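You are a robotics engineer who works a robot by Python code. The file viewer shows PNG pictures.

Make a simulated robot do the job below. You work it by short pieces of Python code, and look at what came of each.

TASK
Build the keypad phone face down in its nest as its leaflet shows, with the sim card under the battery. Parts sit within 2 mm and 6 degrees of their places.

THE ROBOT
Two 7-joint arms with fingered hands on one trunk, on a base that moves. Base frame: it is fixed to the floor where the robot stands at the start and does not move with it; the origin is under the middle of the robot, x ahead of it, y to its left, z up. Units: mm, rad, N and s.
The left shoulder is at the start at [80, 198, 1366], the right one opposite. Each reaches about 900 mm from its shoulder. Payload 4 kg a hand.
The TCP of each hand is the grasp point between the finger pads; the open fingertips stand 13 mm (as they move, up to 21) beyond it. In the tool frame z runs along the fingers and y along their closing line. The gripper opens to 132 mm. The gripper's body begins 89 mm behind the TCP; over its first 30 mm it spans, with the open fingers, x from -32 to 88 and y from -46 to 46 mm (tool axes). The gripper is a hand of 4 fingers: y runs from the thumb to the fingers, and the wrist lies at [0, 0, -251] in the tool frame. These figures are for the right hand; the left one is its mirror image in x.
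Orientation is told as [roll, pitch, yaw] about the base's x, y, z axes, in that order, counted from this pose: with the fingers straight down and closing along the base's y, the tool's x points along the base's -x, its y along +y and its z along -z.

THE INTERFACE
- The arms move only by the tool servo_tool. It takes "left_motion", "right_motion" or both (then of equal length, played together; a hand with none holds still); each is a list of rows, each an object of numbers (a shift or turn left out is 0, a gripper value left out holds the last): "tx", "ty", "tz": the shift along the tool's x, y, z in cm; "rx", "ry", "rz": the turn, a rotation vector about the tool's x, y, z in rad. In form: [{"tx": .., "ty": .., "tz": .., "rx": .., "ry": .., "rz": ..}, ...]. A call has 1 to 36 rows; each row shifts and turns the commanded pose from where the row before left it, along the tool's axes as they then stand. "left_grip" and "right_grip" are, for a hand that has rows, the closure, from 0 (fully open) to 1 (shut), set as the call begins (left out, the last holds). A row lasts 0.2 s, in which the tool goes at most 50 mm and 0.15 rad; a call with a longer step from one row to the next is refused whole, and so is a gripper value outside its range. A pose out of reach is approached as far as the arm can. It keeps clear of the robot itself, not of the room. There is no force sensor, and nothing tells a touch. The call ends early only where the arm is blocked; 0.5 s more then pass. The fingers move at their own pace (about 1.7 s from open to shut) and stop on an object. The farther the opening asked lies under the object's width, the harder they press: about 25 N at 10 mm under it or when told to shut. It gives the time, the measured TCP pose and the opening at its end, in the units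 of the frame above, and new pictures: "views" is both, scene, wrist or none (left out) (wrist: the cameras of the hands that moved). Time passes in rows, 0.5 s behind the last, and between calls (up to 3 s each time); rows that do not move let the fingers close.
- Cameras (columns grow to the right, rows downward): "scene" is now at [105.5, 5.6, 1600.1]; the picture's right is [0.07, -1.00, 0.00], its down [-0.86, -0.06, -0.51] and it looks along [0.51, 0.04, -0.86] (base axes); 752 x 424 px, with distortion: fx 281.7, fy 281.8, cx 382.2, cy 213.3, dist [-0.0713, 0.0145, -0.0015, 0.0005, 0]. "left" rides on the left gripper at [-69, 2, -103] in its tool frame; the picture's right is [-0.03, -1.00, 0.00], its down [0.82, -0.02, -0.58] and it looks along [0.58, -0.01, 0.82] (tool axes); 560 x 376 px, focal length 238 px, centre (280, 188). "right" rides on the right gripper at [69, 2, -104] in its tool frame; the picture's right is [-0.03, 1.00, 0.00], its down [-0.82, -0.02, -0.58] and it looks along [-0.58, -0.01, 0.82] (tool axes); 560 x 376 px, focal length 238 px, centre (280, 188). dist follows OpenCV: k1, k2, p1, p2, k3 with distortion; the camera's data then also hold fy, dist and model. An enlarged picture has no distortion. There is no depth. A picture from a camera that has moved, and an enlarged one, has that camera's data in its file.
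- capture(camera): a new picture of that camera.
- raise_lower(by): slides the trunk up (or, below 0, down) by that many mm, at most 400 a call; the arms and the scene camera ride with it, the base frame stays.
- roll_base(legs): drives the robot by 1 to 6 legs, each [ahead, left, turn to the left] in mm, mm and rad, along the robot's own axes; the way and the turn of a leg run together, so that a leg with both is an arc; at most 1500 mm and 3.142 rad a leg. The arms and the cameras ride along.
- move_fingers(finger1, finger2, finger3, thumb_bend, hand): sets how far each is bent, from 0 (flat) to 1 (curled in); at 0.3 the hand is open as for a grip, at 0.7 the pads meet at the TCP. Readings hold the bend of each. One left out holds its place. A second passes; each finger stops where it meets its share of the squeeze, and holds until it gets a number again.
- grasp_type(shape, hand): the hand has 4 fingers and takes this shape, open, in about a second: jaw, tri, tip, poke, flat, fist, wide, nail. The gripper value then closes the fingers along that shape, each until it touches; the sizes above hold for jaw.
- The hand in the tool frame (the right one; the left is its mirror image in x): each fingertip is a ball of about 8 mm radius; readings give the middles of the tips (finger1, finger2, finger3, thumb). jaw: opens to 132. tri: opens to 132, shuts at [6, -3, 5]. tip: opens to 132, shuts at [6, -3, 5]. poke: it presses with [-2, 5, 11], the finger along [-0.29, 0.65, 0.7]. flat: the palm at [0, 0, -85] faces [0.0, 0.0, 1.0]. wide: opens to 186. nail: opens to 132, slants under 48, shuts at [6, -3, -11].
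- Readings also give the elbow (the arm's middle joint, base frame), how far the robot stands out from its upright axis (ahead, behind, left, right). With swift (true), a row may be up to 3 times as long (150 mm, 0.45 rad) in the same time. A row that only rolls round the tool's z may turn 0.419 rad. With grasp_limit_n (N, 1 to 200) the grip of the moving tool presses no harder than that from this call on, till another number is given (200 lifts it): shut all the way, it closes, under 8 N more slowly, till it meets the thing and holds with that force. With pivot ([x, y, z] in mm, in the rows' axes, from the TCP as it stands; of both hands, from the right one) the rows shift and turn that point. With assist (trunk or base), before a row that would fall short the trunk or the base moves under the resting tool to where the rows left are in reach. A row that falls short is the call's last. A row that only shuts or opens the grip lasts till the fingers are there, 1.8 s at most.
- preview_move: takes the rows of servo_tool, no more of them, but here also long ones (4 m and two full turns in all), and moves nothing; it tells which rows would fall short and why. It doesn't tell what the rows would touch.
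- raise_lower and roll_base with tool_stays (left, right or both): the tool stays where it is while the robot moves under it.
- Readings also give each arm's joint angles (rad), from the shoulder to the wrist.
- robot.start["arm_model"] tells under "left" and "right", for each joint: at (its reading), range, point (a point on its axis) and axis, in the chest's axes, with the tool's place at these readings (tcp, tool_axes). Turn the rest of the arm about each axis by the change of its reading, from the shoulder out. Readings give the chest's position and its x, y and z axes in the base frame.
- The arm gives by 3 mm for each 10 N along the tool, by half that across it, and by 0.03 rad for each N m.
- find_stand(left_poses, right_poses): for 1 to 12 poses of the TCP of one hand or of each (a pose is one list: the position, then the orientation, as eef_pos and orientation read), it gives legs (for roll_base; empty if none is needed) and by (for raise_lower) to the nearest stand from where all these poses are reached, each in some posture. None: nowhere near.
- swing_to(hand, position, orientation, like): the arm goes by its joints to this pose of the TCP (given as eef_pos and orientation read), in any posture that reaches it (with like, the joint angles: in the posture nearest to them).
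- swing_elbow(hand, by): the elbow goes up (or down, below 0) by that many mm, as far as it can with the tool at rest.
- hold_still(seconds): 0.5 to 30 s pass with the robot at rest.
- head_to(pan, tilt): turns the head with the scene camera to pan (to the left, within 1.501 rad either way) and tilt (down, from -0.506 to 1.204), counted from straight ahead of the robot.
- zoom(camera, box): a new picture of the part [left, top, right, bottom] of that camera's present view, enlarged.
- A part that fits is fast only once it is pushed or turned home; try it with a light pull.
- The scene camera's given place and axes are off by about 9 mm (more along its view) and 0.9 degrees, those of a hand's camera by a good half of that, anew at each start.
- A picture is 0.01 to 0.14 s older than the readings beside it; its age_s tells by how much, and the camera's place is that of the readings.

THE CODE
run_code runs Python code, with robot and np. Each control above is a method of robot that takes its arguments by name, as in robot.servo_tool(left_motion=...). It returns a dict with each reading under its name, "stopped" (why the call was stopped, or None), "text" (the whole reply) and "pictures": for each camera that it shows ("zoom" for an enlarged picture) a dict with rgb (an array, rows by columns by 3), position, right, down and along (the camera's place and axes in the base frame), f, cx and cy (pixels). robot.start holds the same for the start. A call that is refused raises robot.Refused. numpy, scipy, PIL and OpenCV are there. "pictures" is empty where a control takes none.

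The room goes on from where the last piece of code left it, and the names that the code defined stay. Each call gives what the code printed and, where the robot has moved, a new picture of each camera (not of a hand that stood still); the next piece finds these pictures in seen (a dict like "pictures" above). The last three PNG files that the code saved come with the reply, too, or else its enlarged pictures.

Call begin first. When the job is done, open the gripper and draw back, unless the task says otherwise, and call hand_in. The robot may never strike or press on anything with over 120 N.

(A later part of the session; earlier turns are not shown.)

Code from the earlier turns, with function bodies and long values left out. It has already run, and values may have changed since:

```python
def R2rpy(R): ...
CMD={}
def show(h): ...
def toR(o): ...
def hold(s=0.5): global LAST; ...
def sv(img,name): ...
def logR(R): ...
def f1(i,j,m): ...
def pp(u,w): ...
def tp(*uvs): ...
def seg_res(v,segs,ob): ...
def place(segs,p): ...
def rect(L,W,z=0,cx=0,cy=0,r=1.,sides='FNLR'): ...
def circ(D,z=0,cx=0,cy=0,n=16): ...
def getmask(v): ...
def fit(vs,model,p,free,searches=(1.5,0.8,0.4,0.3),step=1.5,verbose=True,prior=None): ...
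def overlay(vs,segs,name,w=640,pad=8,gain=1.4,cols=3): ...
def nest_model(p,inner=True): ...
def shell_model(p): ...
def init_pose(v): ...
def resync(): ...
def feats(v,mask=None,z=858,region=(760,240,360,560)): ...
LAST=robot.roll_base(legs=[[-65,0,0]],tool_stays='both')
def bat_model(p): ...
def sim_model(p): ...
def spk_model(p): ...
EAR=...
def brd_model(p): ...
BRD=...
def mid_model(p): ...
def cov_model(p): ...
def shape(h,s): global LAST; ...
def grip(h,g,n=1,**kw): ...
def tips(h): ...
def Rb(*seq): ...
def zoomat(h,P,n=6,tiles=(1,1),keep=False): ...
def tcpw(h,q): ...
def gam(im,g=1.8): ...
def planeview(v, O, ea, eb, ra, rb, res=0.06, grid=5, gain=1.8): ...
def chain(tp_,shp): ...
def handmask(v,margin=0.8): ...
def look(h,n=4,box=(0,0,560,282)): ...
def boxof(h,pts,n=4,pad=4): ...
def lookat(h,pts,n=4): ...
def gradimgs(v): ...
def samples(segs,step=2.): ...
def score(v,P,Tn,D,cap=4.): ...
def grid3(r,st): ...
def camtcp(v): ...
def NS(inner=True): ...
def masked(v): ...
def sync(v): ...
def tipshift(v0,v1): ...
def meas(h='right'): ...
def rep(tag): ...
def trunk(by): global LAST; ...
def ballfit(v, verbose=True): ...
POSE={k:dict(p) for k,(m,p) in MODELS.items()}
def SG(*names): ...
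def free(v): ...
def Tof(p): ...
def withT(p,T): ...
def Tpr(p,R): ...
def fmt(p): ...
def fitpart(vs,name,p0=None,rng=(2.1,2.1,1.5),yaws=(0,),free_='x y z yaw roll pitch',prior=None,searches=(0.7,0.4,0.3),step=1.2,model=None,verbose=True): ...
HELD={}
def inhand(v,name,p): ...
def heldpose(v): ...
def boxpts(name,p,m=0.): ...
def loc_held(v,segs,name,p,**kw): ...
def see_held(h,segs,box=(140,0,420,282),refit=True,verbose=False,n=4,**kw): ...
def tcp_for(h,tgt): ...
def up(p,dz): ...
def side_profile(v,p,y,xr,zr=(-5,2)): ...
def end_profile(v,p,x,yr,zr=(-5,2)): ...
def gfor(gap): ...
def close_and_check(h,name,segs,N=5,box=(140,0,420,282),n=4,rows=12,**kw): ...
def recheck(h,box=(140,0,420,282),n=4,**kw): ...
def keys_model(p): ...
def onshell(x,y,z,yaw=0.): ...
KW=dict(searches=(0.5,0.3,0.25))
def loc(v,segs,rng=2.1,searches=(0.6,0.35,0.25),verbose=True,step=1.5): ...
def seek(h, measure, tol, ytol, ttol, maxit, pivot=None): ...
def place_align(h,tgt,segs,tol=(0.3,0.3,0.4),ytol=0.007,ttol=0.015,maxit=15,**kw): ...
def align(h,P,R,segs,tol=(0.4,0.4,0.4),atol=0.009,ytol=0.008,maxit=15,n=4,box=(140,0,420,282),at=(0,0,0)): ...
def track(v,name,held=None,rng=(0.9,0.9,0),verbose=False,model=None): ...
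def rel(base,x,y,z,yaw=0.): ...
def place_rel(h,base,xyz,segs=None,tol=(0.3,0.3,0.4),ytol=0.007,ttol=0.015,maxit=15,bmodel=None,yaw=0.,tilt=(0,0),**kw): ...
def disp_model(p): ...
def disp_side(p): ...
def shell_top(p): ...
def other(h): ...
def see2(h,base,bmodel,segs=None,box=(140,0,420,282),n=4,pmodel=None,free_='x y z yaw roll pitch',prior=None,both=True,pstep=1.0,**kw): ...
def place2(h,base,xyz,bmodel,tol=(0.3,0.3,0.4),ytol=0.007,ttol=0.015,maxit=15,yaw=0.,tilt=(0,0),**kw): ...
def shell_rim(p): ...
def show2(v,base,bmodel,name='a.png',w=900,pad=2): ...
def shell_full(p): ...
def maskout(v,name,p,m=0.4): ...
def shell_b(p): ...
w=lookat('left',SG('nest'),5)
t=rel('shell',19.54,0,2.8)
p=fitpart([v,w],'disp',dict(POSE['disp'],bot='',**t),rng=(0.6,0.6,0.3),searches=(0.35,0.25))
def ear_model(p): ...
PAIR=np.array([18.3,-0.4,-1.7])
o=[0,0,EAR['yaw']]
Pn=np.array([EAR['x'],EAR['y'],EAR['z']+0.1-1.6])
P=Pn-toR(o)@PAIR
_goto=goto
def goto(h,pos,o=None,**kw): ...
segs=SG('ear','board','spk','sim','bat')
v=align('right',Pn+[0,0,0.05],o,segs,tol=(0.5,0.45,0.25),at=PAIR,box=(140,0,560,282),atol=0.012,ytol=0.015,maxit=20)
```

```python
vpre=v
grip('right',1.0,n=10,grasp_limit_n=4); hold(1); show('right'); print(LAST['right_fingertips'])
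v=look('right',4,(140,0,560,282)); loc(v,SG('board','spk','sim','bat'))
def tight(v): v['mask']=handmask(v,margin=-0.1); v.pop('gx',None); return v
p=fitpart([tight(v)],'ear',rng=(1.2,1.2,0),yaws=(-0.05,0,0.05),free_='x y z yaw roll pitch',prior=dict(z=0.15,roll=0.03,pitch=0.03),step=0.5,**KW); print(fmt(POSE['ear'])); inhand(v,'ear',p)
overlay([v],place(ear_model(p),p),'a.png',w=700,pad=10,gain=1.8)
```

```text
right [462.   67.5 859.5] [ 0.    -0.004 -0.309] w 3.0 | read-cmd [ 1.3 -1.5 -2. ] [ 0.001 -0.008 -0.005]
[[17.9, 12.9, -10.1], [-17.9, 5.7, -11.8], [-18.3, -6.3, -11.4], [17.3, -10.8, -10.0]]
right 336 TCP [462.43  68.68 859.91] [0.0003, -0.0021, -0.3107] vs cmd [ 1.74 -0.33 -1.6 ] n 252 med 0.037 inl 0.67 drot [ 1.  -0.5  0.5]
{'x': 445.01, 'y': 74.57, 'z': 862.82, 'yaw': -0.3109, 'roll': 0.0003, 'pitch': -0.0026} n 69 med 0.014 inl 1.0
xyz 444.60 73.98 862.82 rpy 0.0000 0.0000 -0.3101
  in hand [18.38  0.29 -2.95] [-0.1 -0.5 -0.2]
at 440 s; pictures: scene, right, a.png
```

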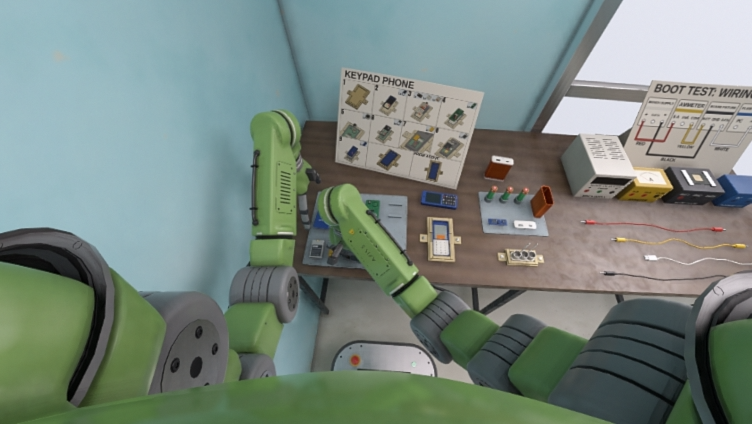

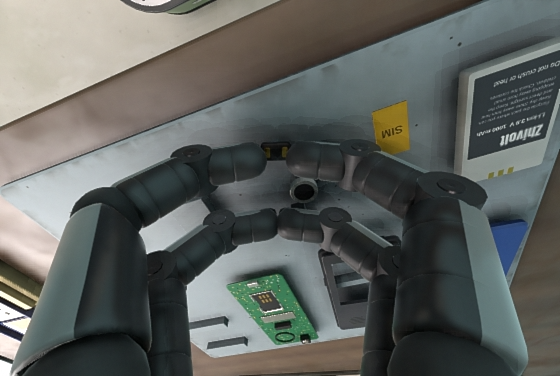

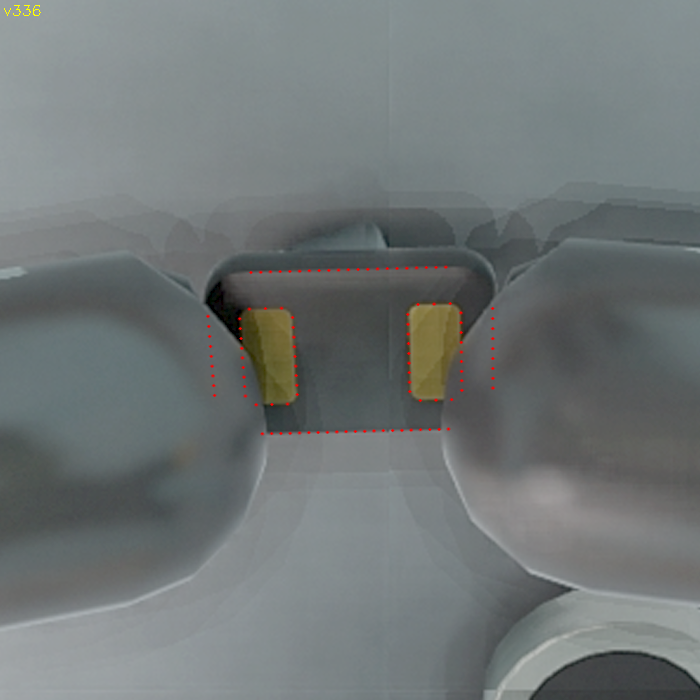

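```python
EKW=dict(step=0.5,prior=dict(z=0.1,roll=0.02,pitch=0.02),searches=(0.5,0.3,0.25))
def recheck_small(h,box=(210,94,350,188),**kw):
    name,T=HELD[h]; v=tight(look(h,4,box)); p=fitpart([v],name,heldpose(v),rng=(0.9,0.9,0),**kw); inhand(v,name,p); free(v); return v,p
goto('right',CMD['right'][0]+[0,0,5],step=2,quiet=True); hold(); v,p=recheck_small('right',**EKW)
sv(gam(v['img']),'c.png')
goto('right',CMD['right'][0]+[0,0,25],step=5,quiet=True); hold(); v,p=recheck_small('right',**EKW)
TGT=rel('shell',49.35,0,2.6)
P,R=tcp_for('right',up(TGT,30)); goto('right',P,R,step=8,astep=0.03); hold(); v,p=recheck_small('right',**EKW)
P,R=tcp_for('right',up(TGT,11)); goto('right',P,R,step=5); hold()
v=look('right',4,(140,0,420,282)); loc(v,SG('nesto')); p=fitpart([tight(v)],'ear',heldpose(v),rng=(0.6,0.6,0),**EKW); print(fmt(p),'|',fmt(TGT))
q=POSE['shell']; overlay([v],np.concatenate([place(shell_full(q),q)[[0,2,3,12,14,15,16,17,18,19,20,21]],SG('disp'),place(ear_model(p),p)]),'a.png',w=1100,pad=0); sv(masked(v),'b.png')
```

```text
{'x': 445.1, 'y': 74.63, 'z': 868.78, 'yaw': -0.3105, 'roll': 0.0011, 'pitch': -0.0038} n 69 med 0.015 inl 0.99
  in hand [18.39  0.28 -2.95] [ 0.  -1.  -0.9]
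{'x': 445.06, 'y': 73.09, 'z': 894.59, 'yaw': -0.3121, 'roll': 0.0004, 'pitch': -0.0033} n 69 med 0.012 inl 0.99
  in hand [18.4   0.28 -2.95] [ 0.1  0.1 -2.3]
right [ 591.6 -187.   888.4] [-0.001 -0.003 -0.005] w 3.0 | read-cmd [ 0.6 -2.7 -0.8] [-0.001 -0.003 -0.01 ]
{'x': 573.61, 'y': -186.52, 'z': 890.88, 'yaw': -0.0061, 'roll': -0.0006, 'pitch': -0.0039} n 68 med 0.017 inl 0.99
  in hand [18.38  0.29 -2.95] [ 0.2 -1.2 -2.5]
right [ 591.8 -186.1  868.7] [-0.001 -0.001 -0.004] w 3.0 | read-cmd [ 0.8 -1.8 -1.5] [-0.001 -0.002 -0.009]
right 340 TCP [ 591.95 -185.72  868.59] [-0.0007, -0.0034, -0.0043] vs cmd [ 0.93 -1.38 -1.63] n 133 med 0.011 inl 1.0 drot [ 0.3 -0.3  0. ]
{'x': 573.56, 'y': -185.35, 'z': 871.48, 'yaw': -0.0065, 'roll': -0.0004, 'pitch': -0.0047} n 67 med 0.014 inl 0.99
xyz 573.56 -185.35 871.48 rpy -0.0004 -0.0047 -0.0065 | xyz 572.64 -184.15 862.20 rpy 0.0000 0.0000 0.0028
at 454 s; pictures: scene, right, c.png, a.png, b.png
```

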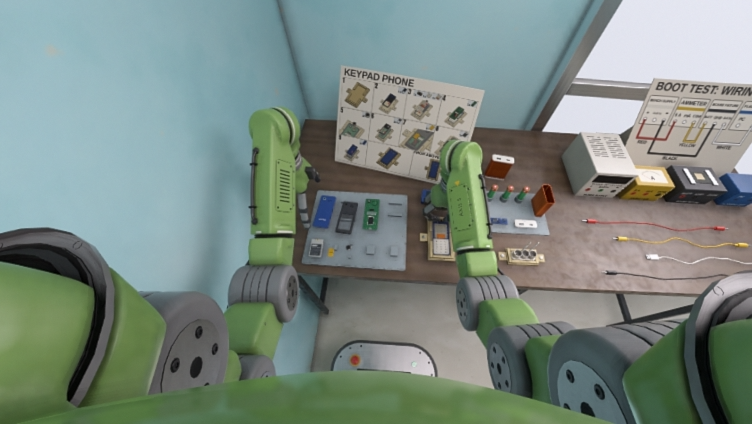

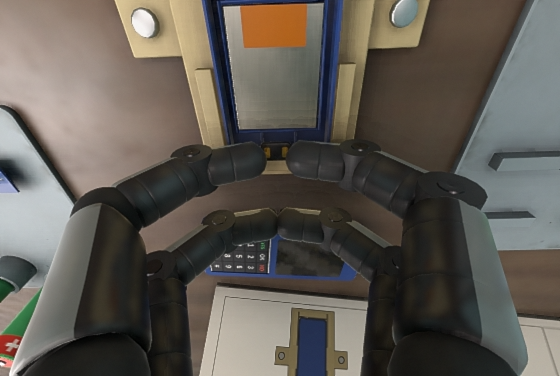

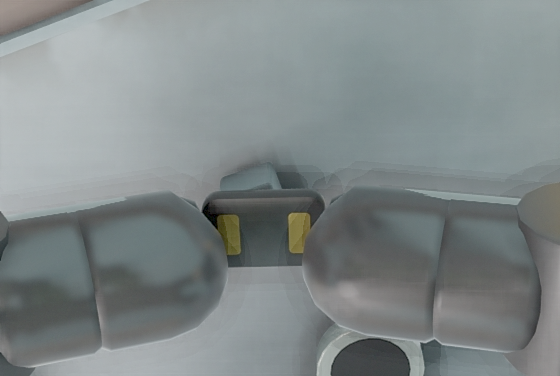

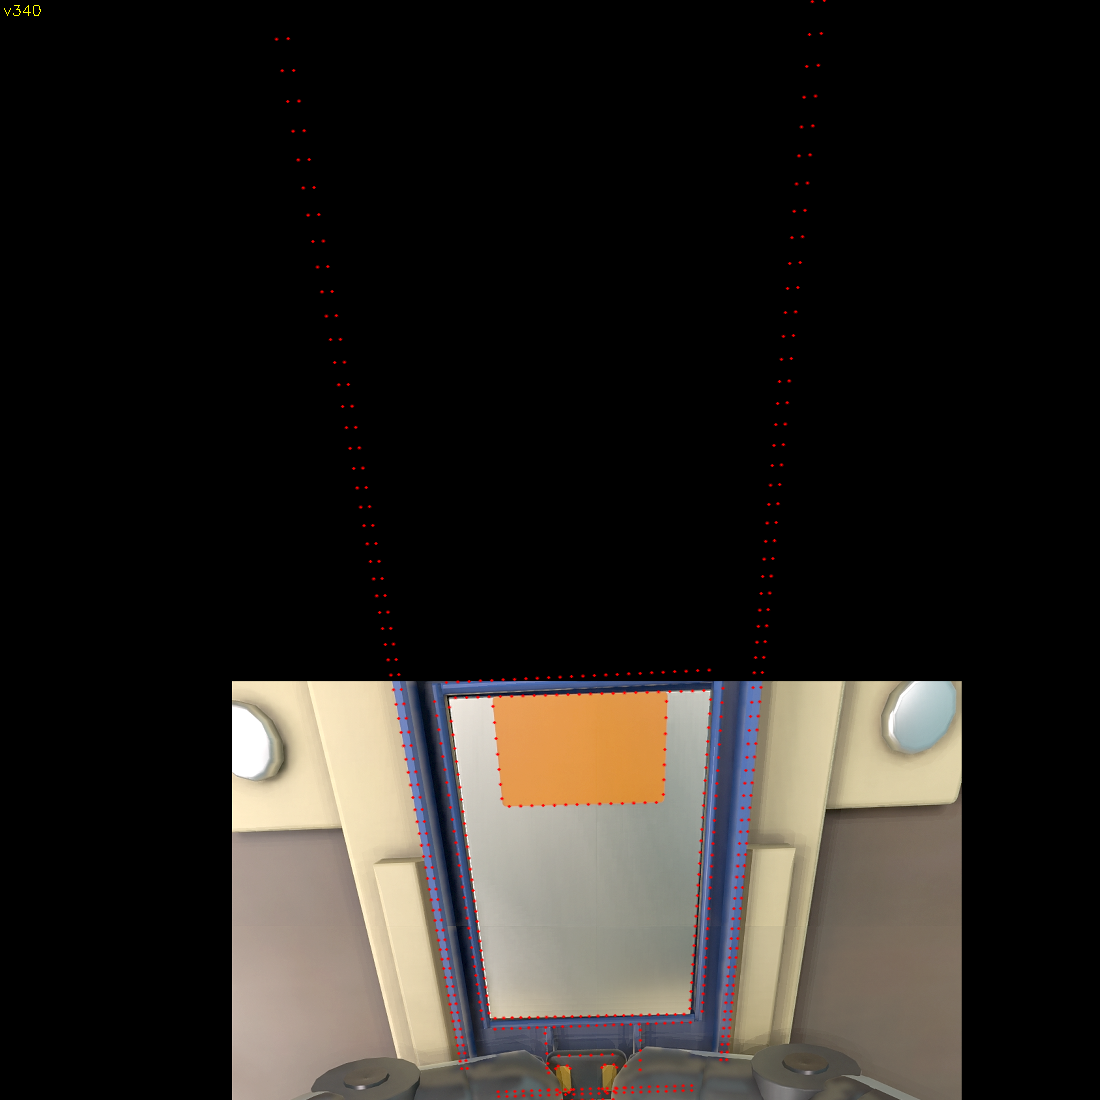

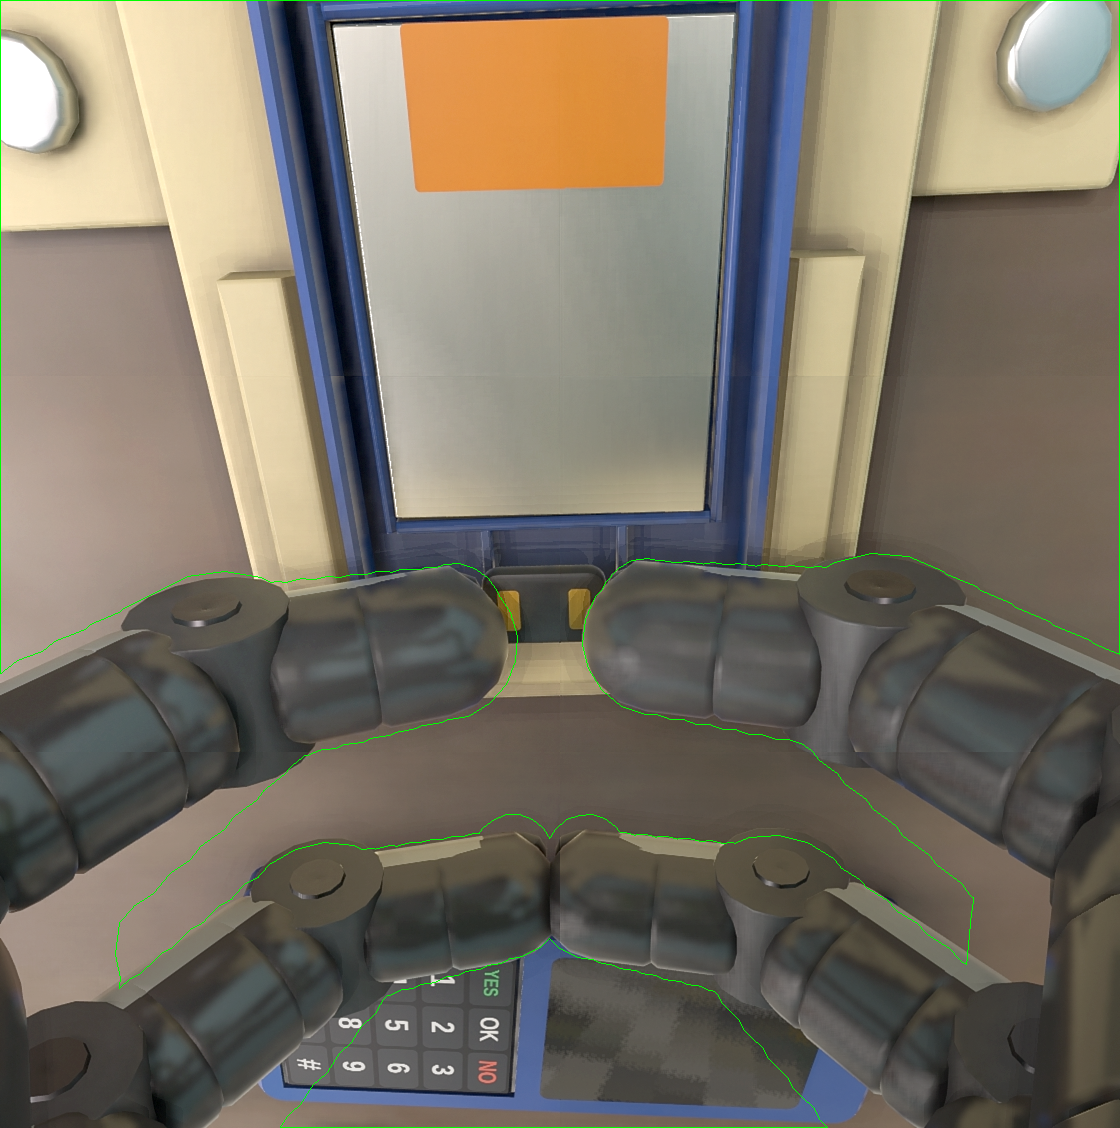

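```python
def shell_e0(p): return rect(p['L'],p['W'],p['h'],r=6,sides='LR')+rect(p['L2'],p['W2'],p['h'],r=5,sides='LR')+rect(p['Lr'],p['Wr'],p['hr'],p['xr'],r=2,sides='FLR')
POSE['shell']=fitpart([v],'shell',rng=(0.3,0.3,0),free_='x y yaw',model=shell_e0,searches=(0.35,0.25),step=1)
POSE['disp']=fitpart([v],'disp',rng=(0.3,0.3,0),free_='x y yaw',searches=(0.35,0.25),step=1)
def relsegs(name,base): return [list(map(tuple,s_)) for s_ in (SG(name)-Tof(POSE[base])[:3,3])@Tof(POSE[base])[:3,:3]]
DREL=relsegs('disp','shell'); print('display in shell',(np.linalg.inv(Tof(POSE['shell']))@Tof(POSE['disp']))[:3,3])
def shell_e(p): return shell_e0(p)+DREL
def place_small(h,base,xyz,bmodel,tol,maxit=20,box=(140,0,420,188),segs=None,yaw=0.,ytol=0.02,ttol=0.03,tilt=(0,0),kw=None):
    def m():
        name,T=HELD[h]; v=look(h,4,box); loc_held(v,SG('nesto') if segs is None else segs,name,heldpose(v),verbose=False)
        m0=v['mask']; v['mask']=maskout(v,name,heldpose(v),0.6); v.pop('gx',None)
        q=fitpart([v],base,rng=(0.6,0.6,0),free_='x y yaw',verbose=False,searches=(0.35,0.25),step=1.2,model=bmodel); d=np.array([q[k]-POSE[base][k] for k in ('x','y','yaw')])
        if np.abs(d[:2]).max()>0.15: print('   base moved',d.round(3))
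        POSE[base]=q; p=fitpart([tight(v)],name,heldpose(v),rng=(0.6,0.6,0),verbose=False,**(kw or EKW)); T2=np.linalg.inv(Tpr(*camtcp(v)))@Tof(p)
        v['slip']=(T2[:3,3]-T[:3,3],logR(T[:3,:3].T@T2[:3,:3])); HELD[h]=(name,T2); v['part']=p; free(v)
        tgt=rel(base,*xyz,yaw); tgt['roll'],tgt['pitch']=tilt
        return v,Tof(tgt)[:3,3]-Tof(p)[:3,3],logR(Tof(tgt)[:3,:3]@Tof(p)[:3,:3].T),Tof(p)[:3,3]
    v=seek(h,m,tol,ytol,ttol,maxit); print(v['ok'],fmt(v['part']),'| base',fmt(POSE[base])); return v,v['part']
v,p=place_small('right','shell',(49.35,0,8.5),shell_e,tol=(0.6,0.6,0.8),maxit=6)
v,p=place_small('right','shell',(49.35,0,6.1),shell_e,tol=(0.25,0.3,0.6),maxit=25)
q=POSE['shell']; overlay([v],np.concatenate([place(rect(q['Lr'],q['Wr'],q['hr'],q['xr'],r=2,sides='F'),q),place(ear_model(p),p)]),'a.png',w=1000,pad=3,gain=1.8)
```

```text
{'x': 523.01, 'y': -184.27, 'yaw': 0.0031} n 322 med 0.027 inl 0.86
{'x': 542.95, 'y': -184.34, 'yaw': -0.01} n 202 med 0.033 inl 0.99
display in shell [19.933 -0.131  2.514]
  0 err [-1.19  1.23 -3.39] [0.4 4.7 9.8] inl 1.00 [ 0.  0. -0.] [ 0.09 -0.08  0.23]
  1 err [ 1.06  1.23 -0.27] [-2.2  7.4 -5.5] inl 0.99 [-0.01 -0.   -0.  ] [ 0.25 -4.55 -2.39]
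  2 err [0.14 0.13 0.28] [-0.4 42.1 -0.9] inl 1.00 [-0.06  0.   -0.  ] [ -0.03 -36.62   4.59]
  3 err [-1.44  0.26 -0.38] [  4.5 132.7   2.1] inl 0.99 [-0.19  0.01 -0.01] [  -0.15 -134.92   -3.39]
  4 err [ 1.83 -0.67 -0.04] [ 1.5 85.4  0.7] inl 0.99 [ 0.62 -0.01  0.11] [ -0.01 -89.92   1.97]
   base moved [ 0.694 -0.148  0.004]
  5 err [-0.63 -0.45  0.03] [ -7.8 -35.2   0.8] inl 0.96 [-0.62  0.01 -0.17] [-0.12 42.33  0.43]
  not converged
False xyz 573.66 -183.64 868.06 rpy 0.0080 0.0352 0.0056 | base xyz 523.69 -184.40 859.60 rpy 0.0000 0.0000 0.0062
  0 err [-0.62 -0.45 -2.37] [ -7.7 -35.8   0.2] inl 0.96 [ 0.  0. -0.] [-0.16  0.61  0.67]
   base moved [ 0.242  0.264 -0.007]
  1 err [ 0.55  0.12 -0.56] [   4.7 -140.5   -1.3] inl 0.98 [ 0.14 -0.03  0.03] [  0.37 136.47  -3.54]
  2 err [ 1.17 -0.14  0.33] [ -0.6 -80.9 -15.8] inl 0.99 [0.26 0.17 0.02] [-0.87 76.24 14.02]
   base moved [ 0.131 -0.165  0.003]
  3 err [-0.04  1.74 -0.1 ] [0.1 1.  6.6] inl 1.00 [ 0.   -0.11  0.  ] [-0.23  5.72 -5.51]
  4 err [-0.04  1.19 -0.11] [-0.5 -0.8 10.8] inl 1.00 [ 0.   -0.08 -0.  ] [ 0.01  1.99 -3.83]
  5 err [-0.13  1.26  0.07] [-0.5 -4.2  2. ] inl 1.00 [-0.01  0.   -0.  ] [-0.1   2.18 -1.84]
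  6 err [0.07 0.48 0.23] [-1.3 -0.6  2.2] inl 0.99 [-0.01 -0.04 -0.  ] [ 0.15 -2.44 -1.96]
  7 err [0.13 0.3  0.28] [-1.4  0.7  2.2] inl 1.00 [ 0.   -0.01 -0.  ] [ 0.14 -1.54  0.19]
True xyz 573.13 -184.36 865.42 rpy 0.0014 -0.0007 -0.0018 | base xyz 523.91 -184.08 859.60 rpy 0.0000 0.0000 0.0004
at 470 s; pictures: scene, right, a.png
```

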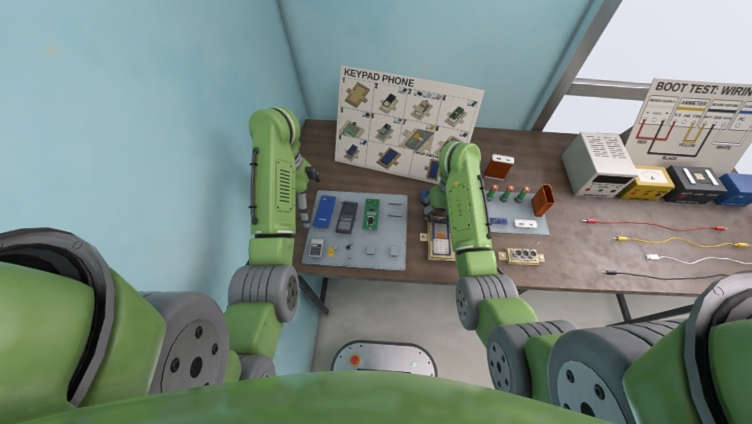

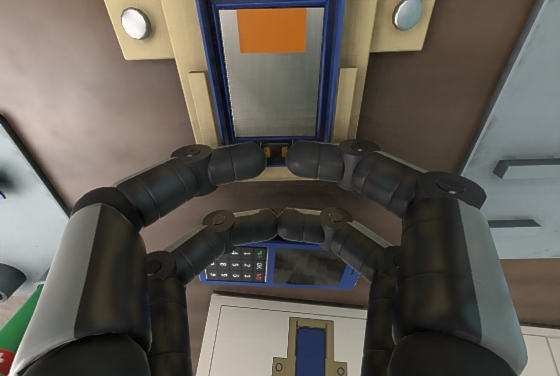

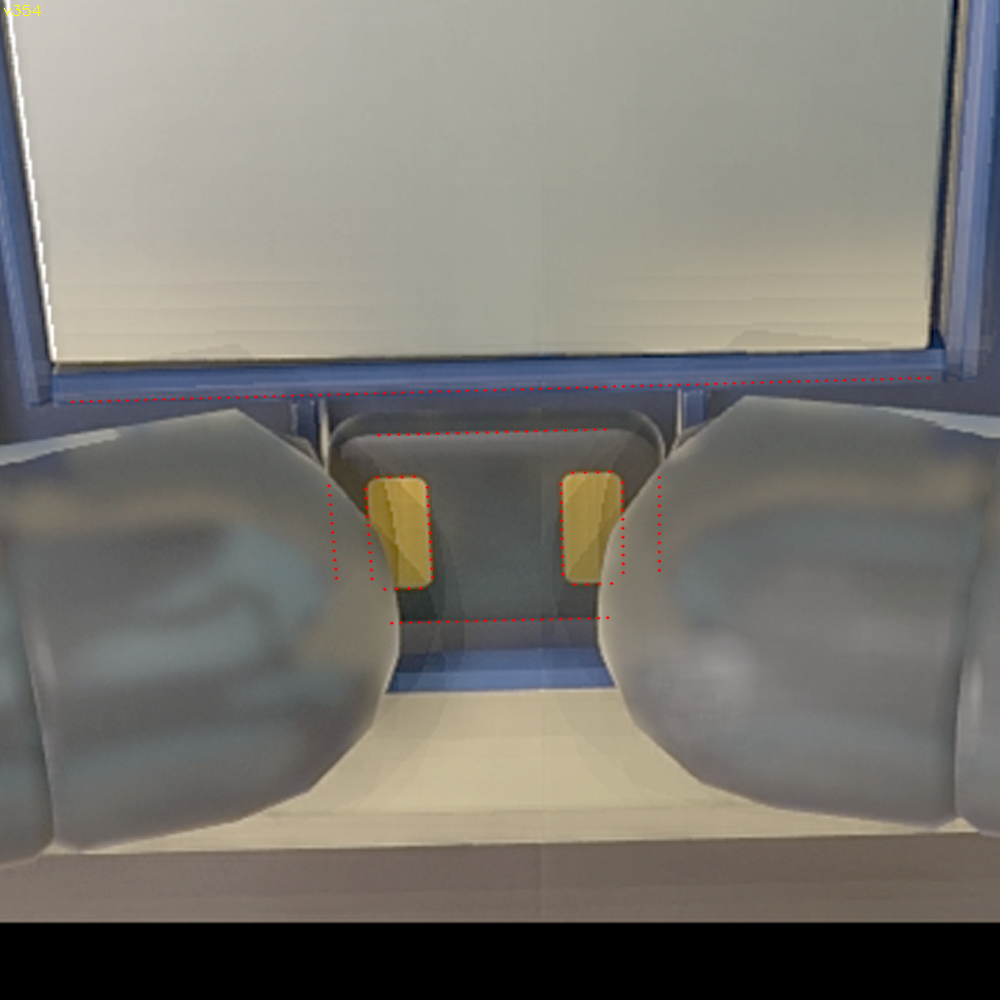

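```python
show('right'); print(HELD['right'][1][:3,3])
grip('right',gfor(14+4.5),n=5); hold(); HELD.pop('right'); print(LAST['right_fingertips'])
v=look('right',4,(140,0,420,188)); loc(v,SG('nesto'))
t=rel('shell',49.35,0,2.6); p=fitpart([tight(v)],'ear',dict(EAR,**t),rng=(0.9,0.9,0),free_='x y yaw',step=0.5,searches=(0.4,0.3)); print(fmt(p),'|',fmt(t))
overlay([v],place(ear_model(p),p),'a.png',w=800,pad=10,gain=1.8)
```

```text
right [ 592.  -184.2  863.2] [0.003 0.005 0.   ] w 2.8 | read-cmd [-0.2 -3.  -0.4] [ 0.004 -0.006 -0.005]
[18.505  0.205 -2.971]
[[18.2, 17.4, -9.4], [-18.3, 11.8, -11.6], [-17.8, -11.3, -12.3], [18.6, -14.5, -9.8]]
right 355 TCP [ 591.96 -184.94  862.89] [0.0009, 0.0051, 0.0013] vs cmd [-0.2  -3.71 -0.68] n 149 med 0.011 inl 0.99 drot [ 0.2 -0.2 -0.2]
{'x': 573.24, 'y': -184.27, 'yaw': -0.0008} n 99 med 0.022 inl 0.93
xyz 573.24 -184.27 862.20 rpy 0.0000 0.0000 -0.0008 | xyz 573.26 -184.06 862.20 rpy 0.0000 0.0000 0.0004
at 472 s; pictures: scene, right, a.png
```

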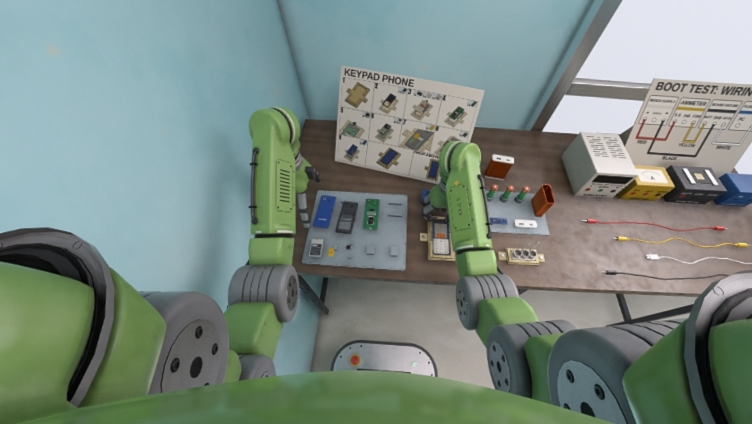

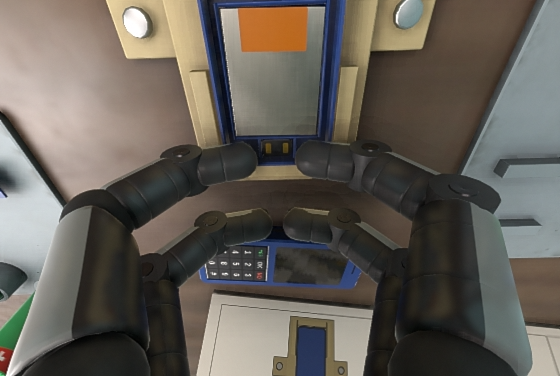

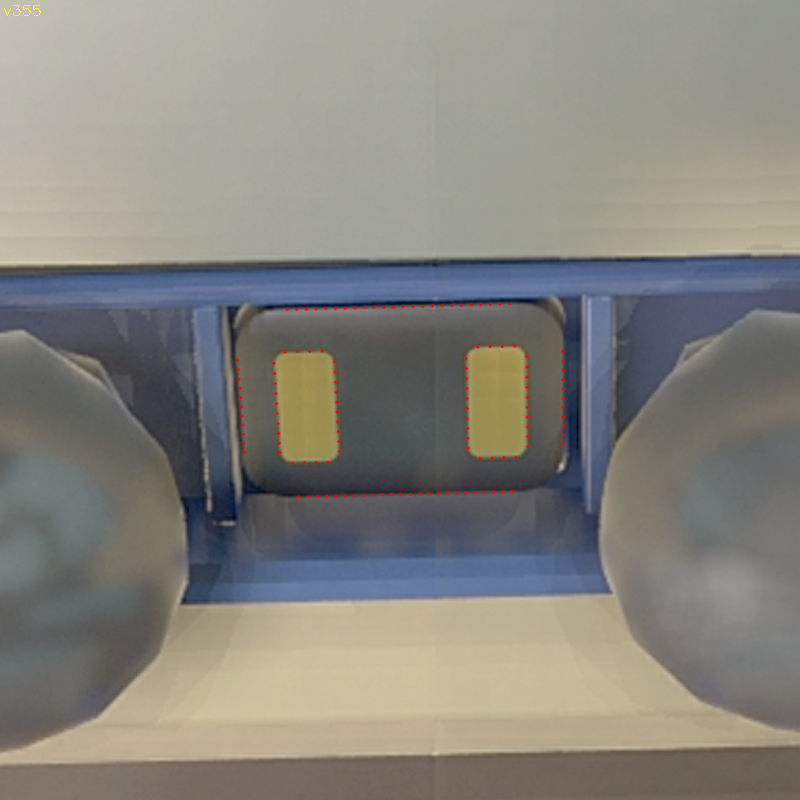

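```python
POSE['ear']=p
goto('right',CMD['right'][0]+[0,0,10],step=3,quiet=True); goto('right',CMD['right'][0]+[0,0,15],quiet=True); grip('right',gfor(52))
def survey(h,poses):
    out=[]
    for P,o in poses:
        goto(h,P,o,quiet=True); hold(); u=lookat(h,SG('nest'),4); loc(u,SG('nesto')); free(u); out.append(u)
    return out
SURV=[([530,-185,890],[0,0,0]),([560,-185,895],[0,0.25,0]),([530,-150,890],[0,0,1.4])]
vs=survey('right',SURV)
def inbase(name,base='shell'):
    T=np.linalg.inv(Tof(POSE[base]))@Tof(POSE[name]); print('%s in %s:'%(name,base),T[:3,3].round(2),'deg',np.degrees(logR(T[:3,:3])).round(2))
POSE['shell']=fitpart(vs,'shell',rng=(0.6,0.6,0.3),model=lambda p:shell_b(p)[:8]+rect(p['Lr'],p['Wr'],p['hr'],p['xr'],r=2),searches=(0.4,0.3,0.25))
POSE['keys']=fitpart(vs,'keys',dict(POSE['keys'],bot='',**rel('shell',-29.5,0,1.5)),rng=(0.9,0.6,0.6),**KW)
POSE['disp']=fitpart(vs,'disp',dict(POSE['disp'],**rel('shell',19.8,-0.1,2.6,-0.01)),rng=(0.6,0.6,0.3),searches=(0.35,0.25))
POSE['ear']=fitpart(vs,'ear',rng=(0.6,0.6,0.6),step=0.5,searches=(0.35,0.25))
for k in ('keys','disp','ear'): inbase(k)
overlay(vs,SG('keys','disp','ear'),'a.png',w=640,pad=6)
```

```text
right 356 TCP [ 530.14 -186.43  886.15] [0.0021, -0.0031, -0.0071] vs cmd [ 0.14 -1.43 -3.85] n 310 med 0.02 inl 0.98 drot [ 1.9 -0.7 -0.4]
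right 357 TCP [ 560.42 -187.21  893.33] [-0.0009, 0.2422, -0.0069] vs cmd [ 0.42 -2.21 -1.67] n 284 med 0.01 inl 1.0 drot [ 0.6  0.2 -1.4]
right 358 TCP [ 530.66 -152.55  887.19] [-0.0084, 0.001, 1.3955] vs cmd [ 0.66 -2.55 -2.81] n 304 med 0.034 inl 0.98 drot [-0.2  1.3 -0.8]
{'x': 524.22, 'y': -184.09, 'z': 859.65, 'yaw': 0.0003, 'roll': -0.0042, 'pitch': 0.0045} n 1625 med 0.027 inl 0.93
{'x': 493.97, 'y': -184.18, 'z': 861.34, 'yaw': -0.0044, 'roll': -0.0026, 'pitch': -0.0032} n 861 med 0.027 inl 0.97
{'x': 543.77, 'y': -184.18, 'z': 862.29, 'yaw': -0.0136, 'roll': -0.0057, 'pitch': 0.0028} n 490 med 0.027 inl 0.98
{'x': 573.46, 'y': -184.24, 'z': 861.64, 'yaw': 0.0003, 'roll': 0.0027, 'pitch': -0.0015} n 292 med 0.031 inl 0.81
keys in shell: [-30.25  -0.09   1.55] deg [ 0.09 -0.44 -0.27]
disp in shell: [19.54 -0.1   2.73] deg [-0.08 -0.09 -0.8 ]
ear in shell: [49.23 -0.17  2.21] deg [ 0.39 -0.34 -0.  ]
at 483 s; pictures: scene, right, a.png
```

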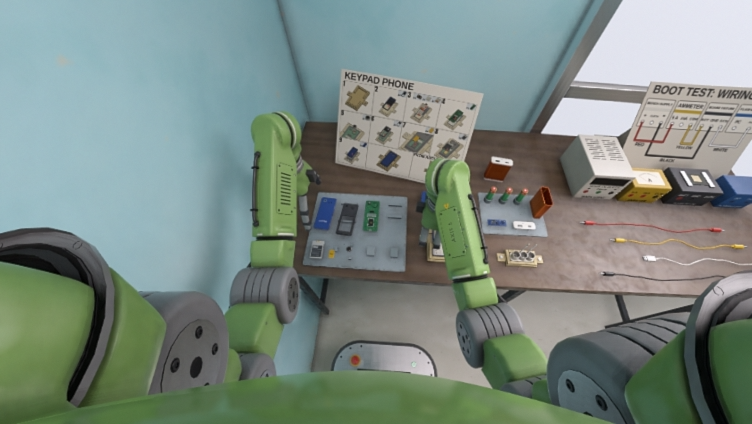

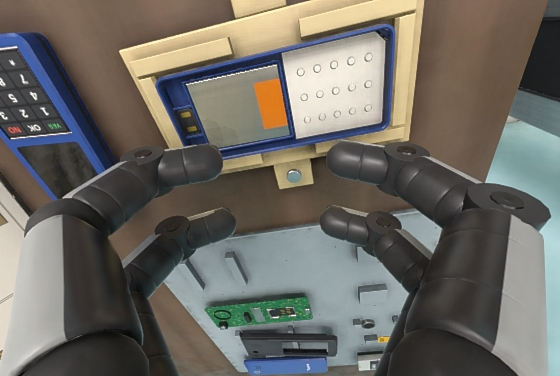

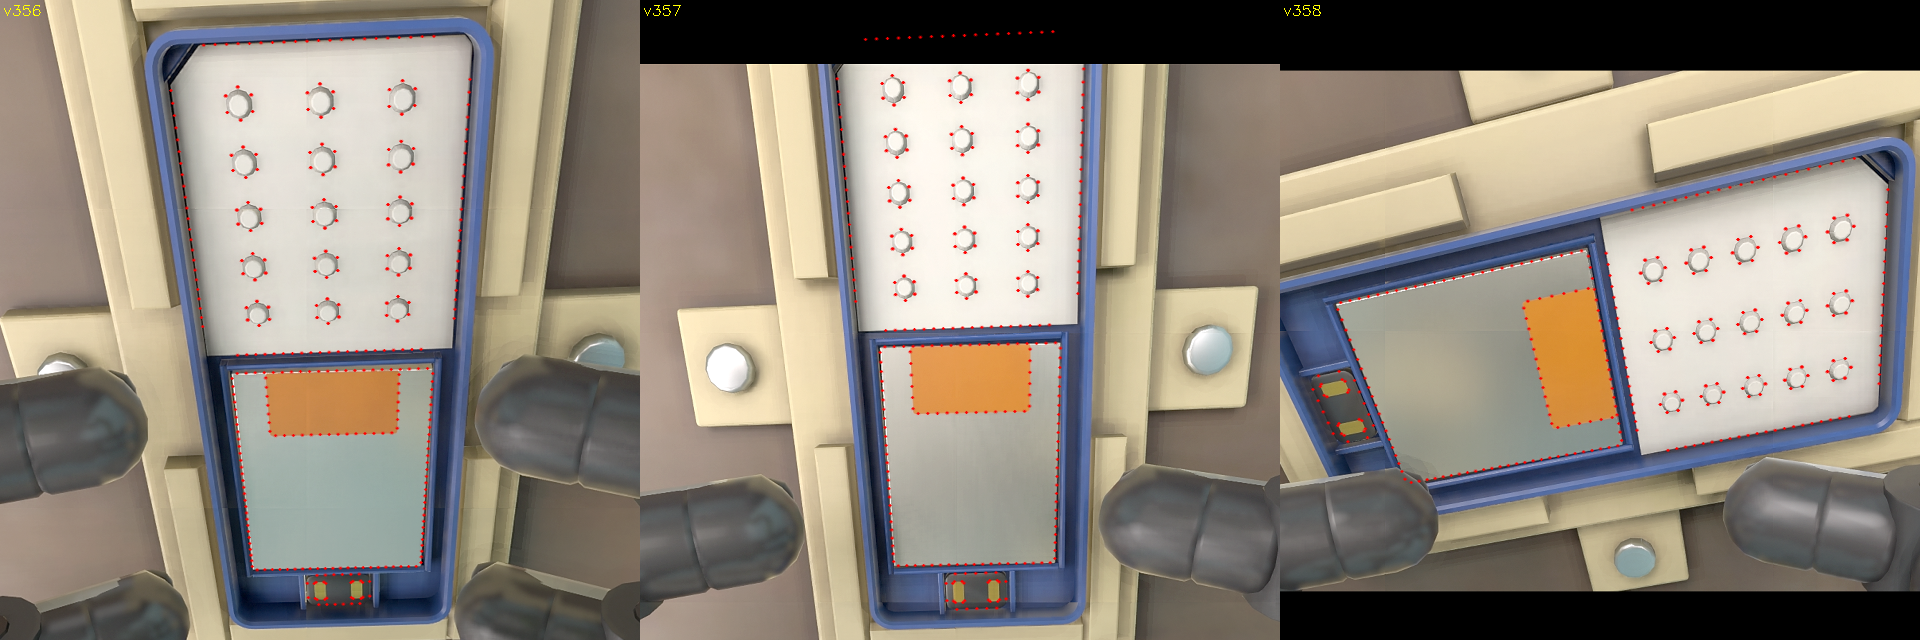

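```python
POSE['shell'].update(roll=0,pitch=0)
goto('right',[540,-120,905],[0,0,0],quiet=True); grip('right',gfor(28+5))
Tk=Tof(BRD); P=Tk[:3,3]+Tk[:3,:3]@[-16.5,0.3,0.2+0.15-1.7]; o=[0,0,BRD['yaw']]
goto('right',P+[0,0,40],o); goto('right',P+[0,0,11],o,step=8); hold()
segs=SG('board')
v=align('right',P+[0,0,8],o,segs,tol=(0.7,0.7,0.9),atol=0.008)
if v['ok']: v=align('right',P+[0,0,1.6],o,segs,tol=(0.6,0.6,0.6),atol=0.007)
print(v['ok']); overlay([v],segs,'a.png',w=900,pad=12)
```

```text
right [573.   18.  896.1] [-0.001 -0.008 -0.004] w 24.2 | read-cmd [ 1.4 -6.  -3.6] [-0.001 -0.008 -0.008]
right [574.   20.5 869.5] [-0.003 -0.007 -0.004] w 24.2 | read-cmd [ 2.4 -3.5 -1.2] [-0.003 -0.007 -0.008]
  0 err [-1.58  2.72 -1.  ] [2.9 8.8 7.2] inl 0.88
  1 err [-0.3  -0.17  0.63] [ 3.1 -1.1 -1.8] inl 0.89
  0 err [-0.3  -0.17 -5.77] [ 3.1 -1.1 -1.8] inl 0.90
  1 err [ 0.78 -0.01 -0.31] [-3.7 -3.4 -1.7] inl 0.88
  2 err [0.62 0.29 0.47] [-4.4 -3.  -1.6] inl 0.86
  3 err [ 0.59 -0.52 -0.82] [-4.1 -3.1 -2. ] inl 0.90
  4 err [-0.51 -0.1  -0.1 ] [-4.1 -3.3 -1.7] inl 0.89
True
at 497 s; pictures: scene, right, a.png
```

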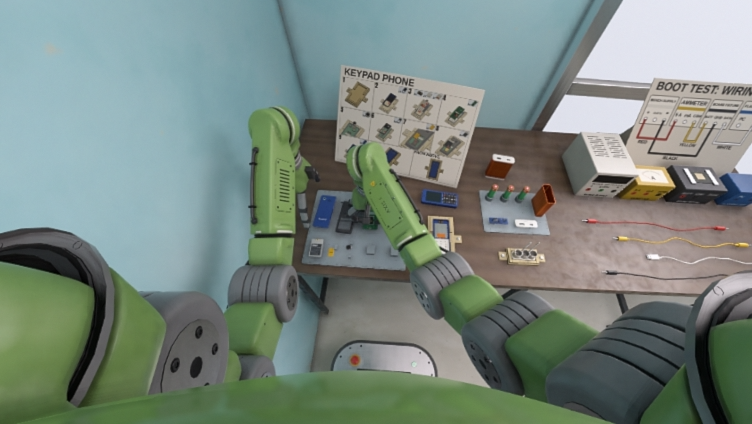

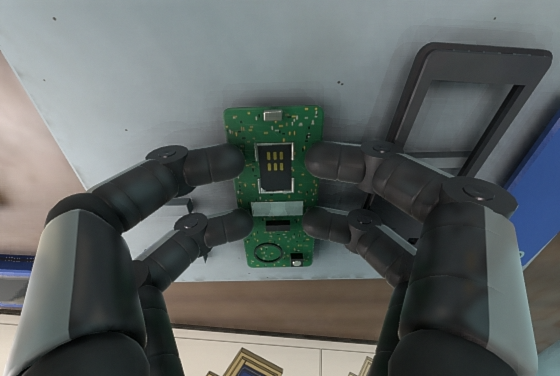

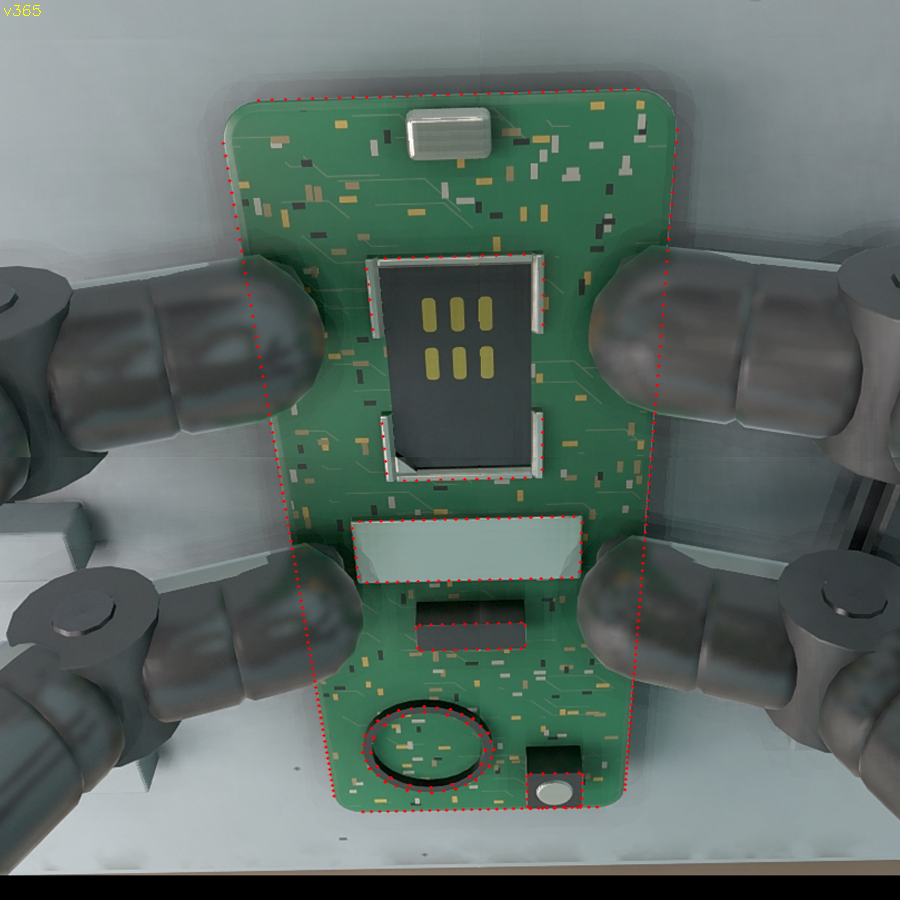

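```python
def creep_down(h,ztarget,segs,at=(0,0,0),tolz=0.22,maxit=12,box=(140,0,420,282),P=None,lat=0.7):
    for it in range(maxit):
        v=look(h,4,box); p,Rm=loc(v,segs,verbose=False); free(v); pt=p+Rm@np.array(at,float); dz=ztarget-pt[2]
        e=np.zeros(2) if P is None else np.array(P[:2])-pt[:2]
        print('  dz %.2f'%dz,'lat',e.round(2),(R2rpy(Rm)*1e3).round(1),'inl %.2f'%v['inl'])
        if abs(dz)<=tolz and np.abs(e).max()<=lat*1.6: v['ok']=True; return v
        goto(h,CMD[h][0]+[*(0.5*e*(np.abs(e)>lat)),np.clip(dz*0.6,-0.6,0.6)+np.sign(dz)*0.05],quiet=True,settle=3)
    v['ok']=False; return v
v=creep_down('right',P[2]-0.05,SG('board'),P=P); print(v['ok'],LAST['right_fingertips'])
```

```text
dz -1.75 lat [-0.51 -0.1 ] [4.1 3.3 5.4] inl 0.89
  dz -1.04 lat [-0.68  0.08] [3.7 2.8 5.3] inl 0.86
  dz -1.03 lat [-0.65  0.06] [3.8 2.8 5.3] inl 0.86
  dz -1.03 lat [-0.66  0.07] [3.7 2.8 5.3] inl 0.86
  dz 0.73 lat [-0.77  0.37] [3.8 3.1 5.9] inl 0.82
  dz 0.74 lat [-0.74  0.35] [3.8 3.2 5.9] inl 0.82
  dz -0.51 lat [0.26 0.63] [3.8 3.  5.4] inl 0.87
  dz 0.30 lat [ 0.15 -0.15] [4.7 2.9 5.6] inl 0.84
  dz 0.31 lat [ 0.16 -0.15] [4.7 3.  5.6] inl 0.85
  dz 0.32 lat [ 0.16 -0.16] [4.7 3.  5.6] inl 0.84
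  dz -0.91 lat [ 0.17 -0.94] [4.3 3.1 5.6] inl 0.88
  dz -0.77 lat [-0.06 -0.05] [3.8 3.5 5.4] inl 0.89
False [[17.6, 21.1, -10.6], [-17.6, 19.3, -11.2], [-18.9, -20.6, -10.4], [18.4, -20.8, -11.0]]
at 508 s; pictures: scene, 2297_zoom.png, 2298_zoom.png, 2299_zoom.png
```

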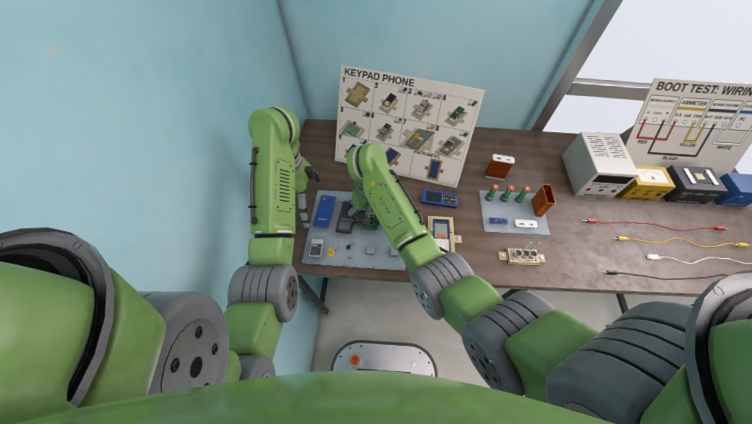

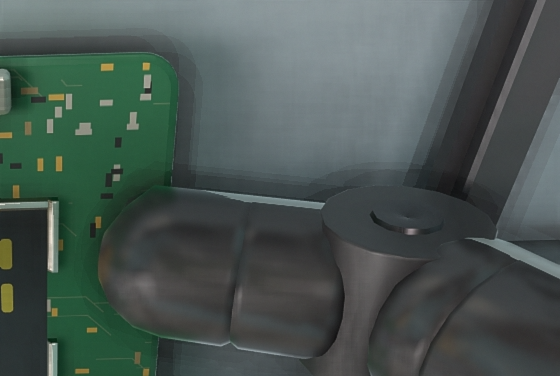

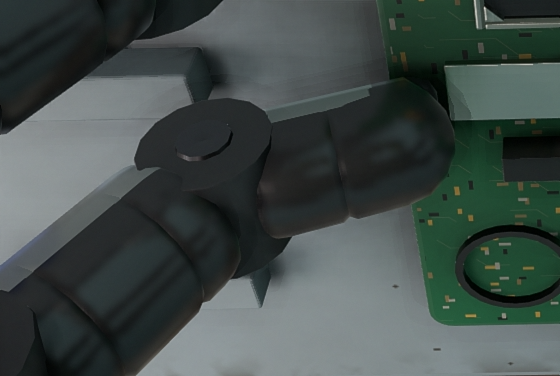

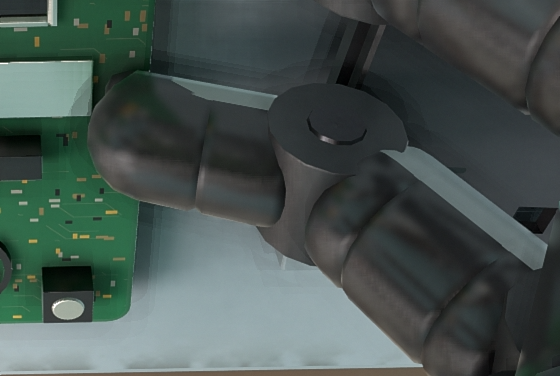

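```python
def creep_down(h,ztarget,segs,at=(0,0,0),tolz=0.22,maxit=12,box=(140,0,420,282),P=None,lat=0.7):
    for it in range(maxit):
        v=look(h,4,box); p,Rm=loc(v,segs,verbose=False); free(v); pt=p+Rm@np.array(at,float); dz=ztarget-pt[2]
        e=np.zeros(2) if P is None else np.array(P[:2])-pt[:2]
        print('  dz %.2f'%dz,'lat',e.round(2),(R2rpy(Rm)*1e3).round(1),'inl %.2f'%v['inl'],tips(h)[:,2])
        v['ok']=bool(abs(dz)<=tolz and np.abs(e).max()<=lat*1.6)
        if v['ok'] or it==maxit-1: return v
        goto(h,CMD[h][0]+[*(0.5*e*(np.abs(e)>lat)),np.clip(dz*0.5,-0.5,0.5)+np.sign(dz)*0.05],quiet=True,settle=3)
v=creep_down('right',P[2]-0.25,SG('board'),P=P,tolz=0.3); print(v['ok']); sv(np.zeros((8,8,3),np.uint8),'n.png')
```

```text
dz -0.20 lat [-0.21  0.11] [4.3 3.2 5.5] inl 0.84 [-10.6 -11.2 -10.4 -11. ]
True
at 508 s; pictures: n.png
```

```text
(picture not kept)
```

```python
vpre=v
grip('right',1.0,n=12,grasp_limit_n=5); hold(1); show('right'); print(LAST['right_fingertips'])
v=look('right',4,(140,0,420,282)); v['t']=vpre['t'].copy(); v['R']=vpre['R'].copy()
p=fitpart([v],'board',**KW); print(fmt(POSE['board'])); inhand(v,'board',p)
overlay([v],place(brd_model(p),p),'a.png',w=900,pad=12)
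```

```text
right [572.2  23.5 859.8] [0.004 0.004 0.007] w 0.0 | read-cmd [ 2.6 -2.7 -1.5] [0.001 0.    0.001]
[[17.4, 6.0, -10.0], [-17.7, 5.8, -10.8], [-17.9, -5.6, -12.4], [17.5, -5.7, -10.6]]
{'x': 586.97, 'y': 25.13, 'z': 862.19, 'yaw': 0.0148, 'roll': 0.0298, 'pitch': -0.0011} n 179 med 0.104 inl 0.56
xyz 588.10 23.81 861.04 rpy 0.0001 0.0005 0.0037
  in hand [-15.16   1.12  -2.58] [25.5 -4.2  9.4]
at 512 s; pictures: scene, right, a.png
```

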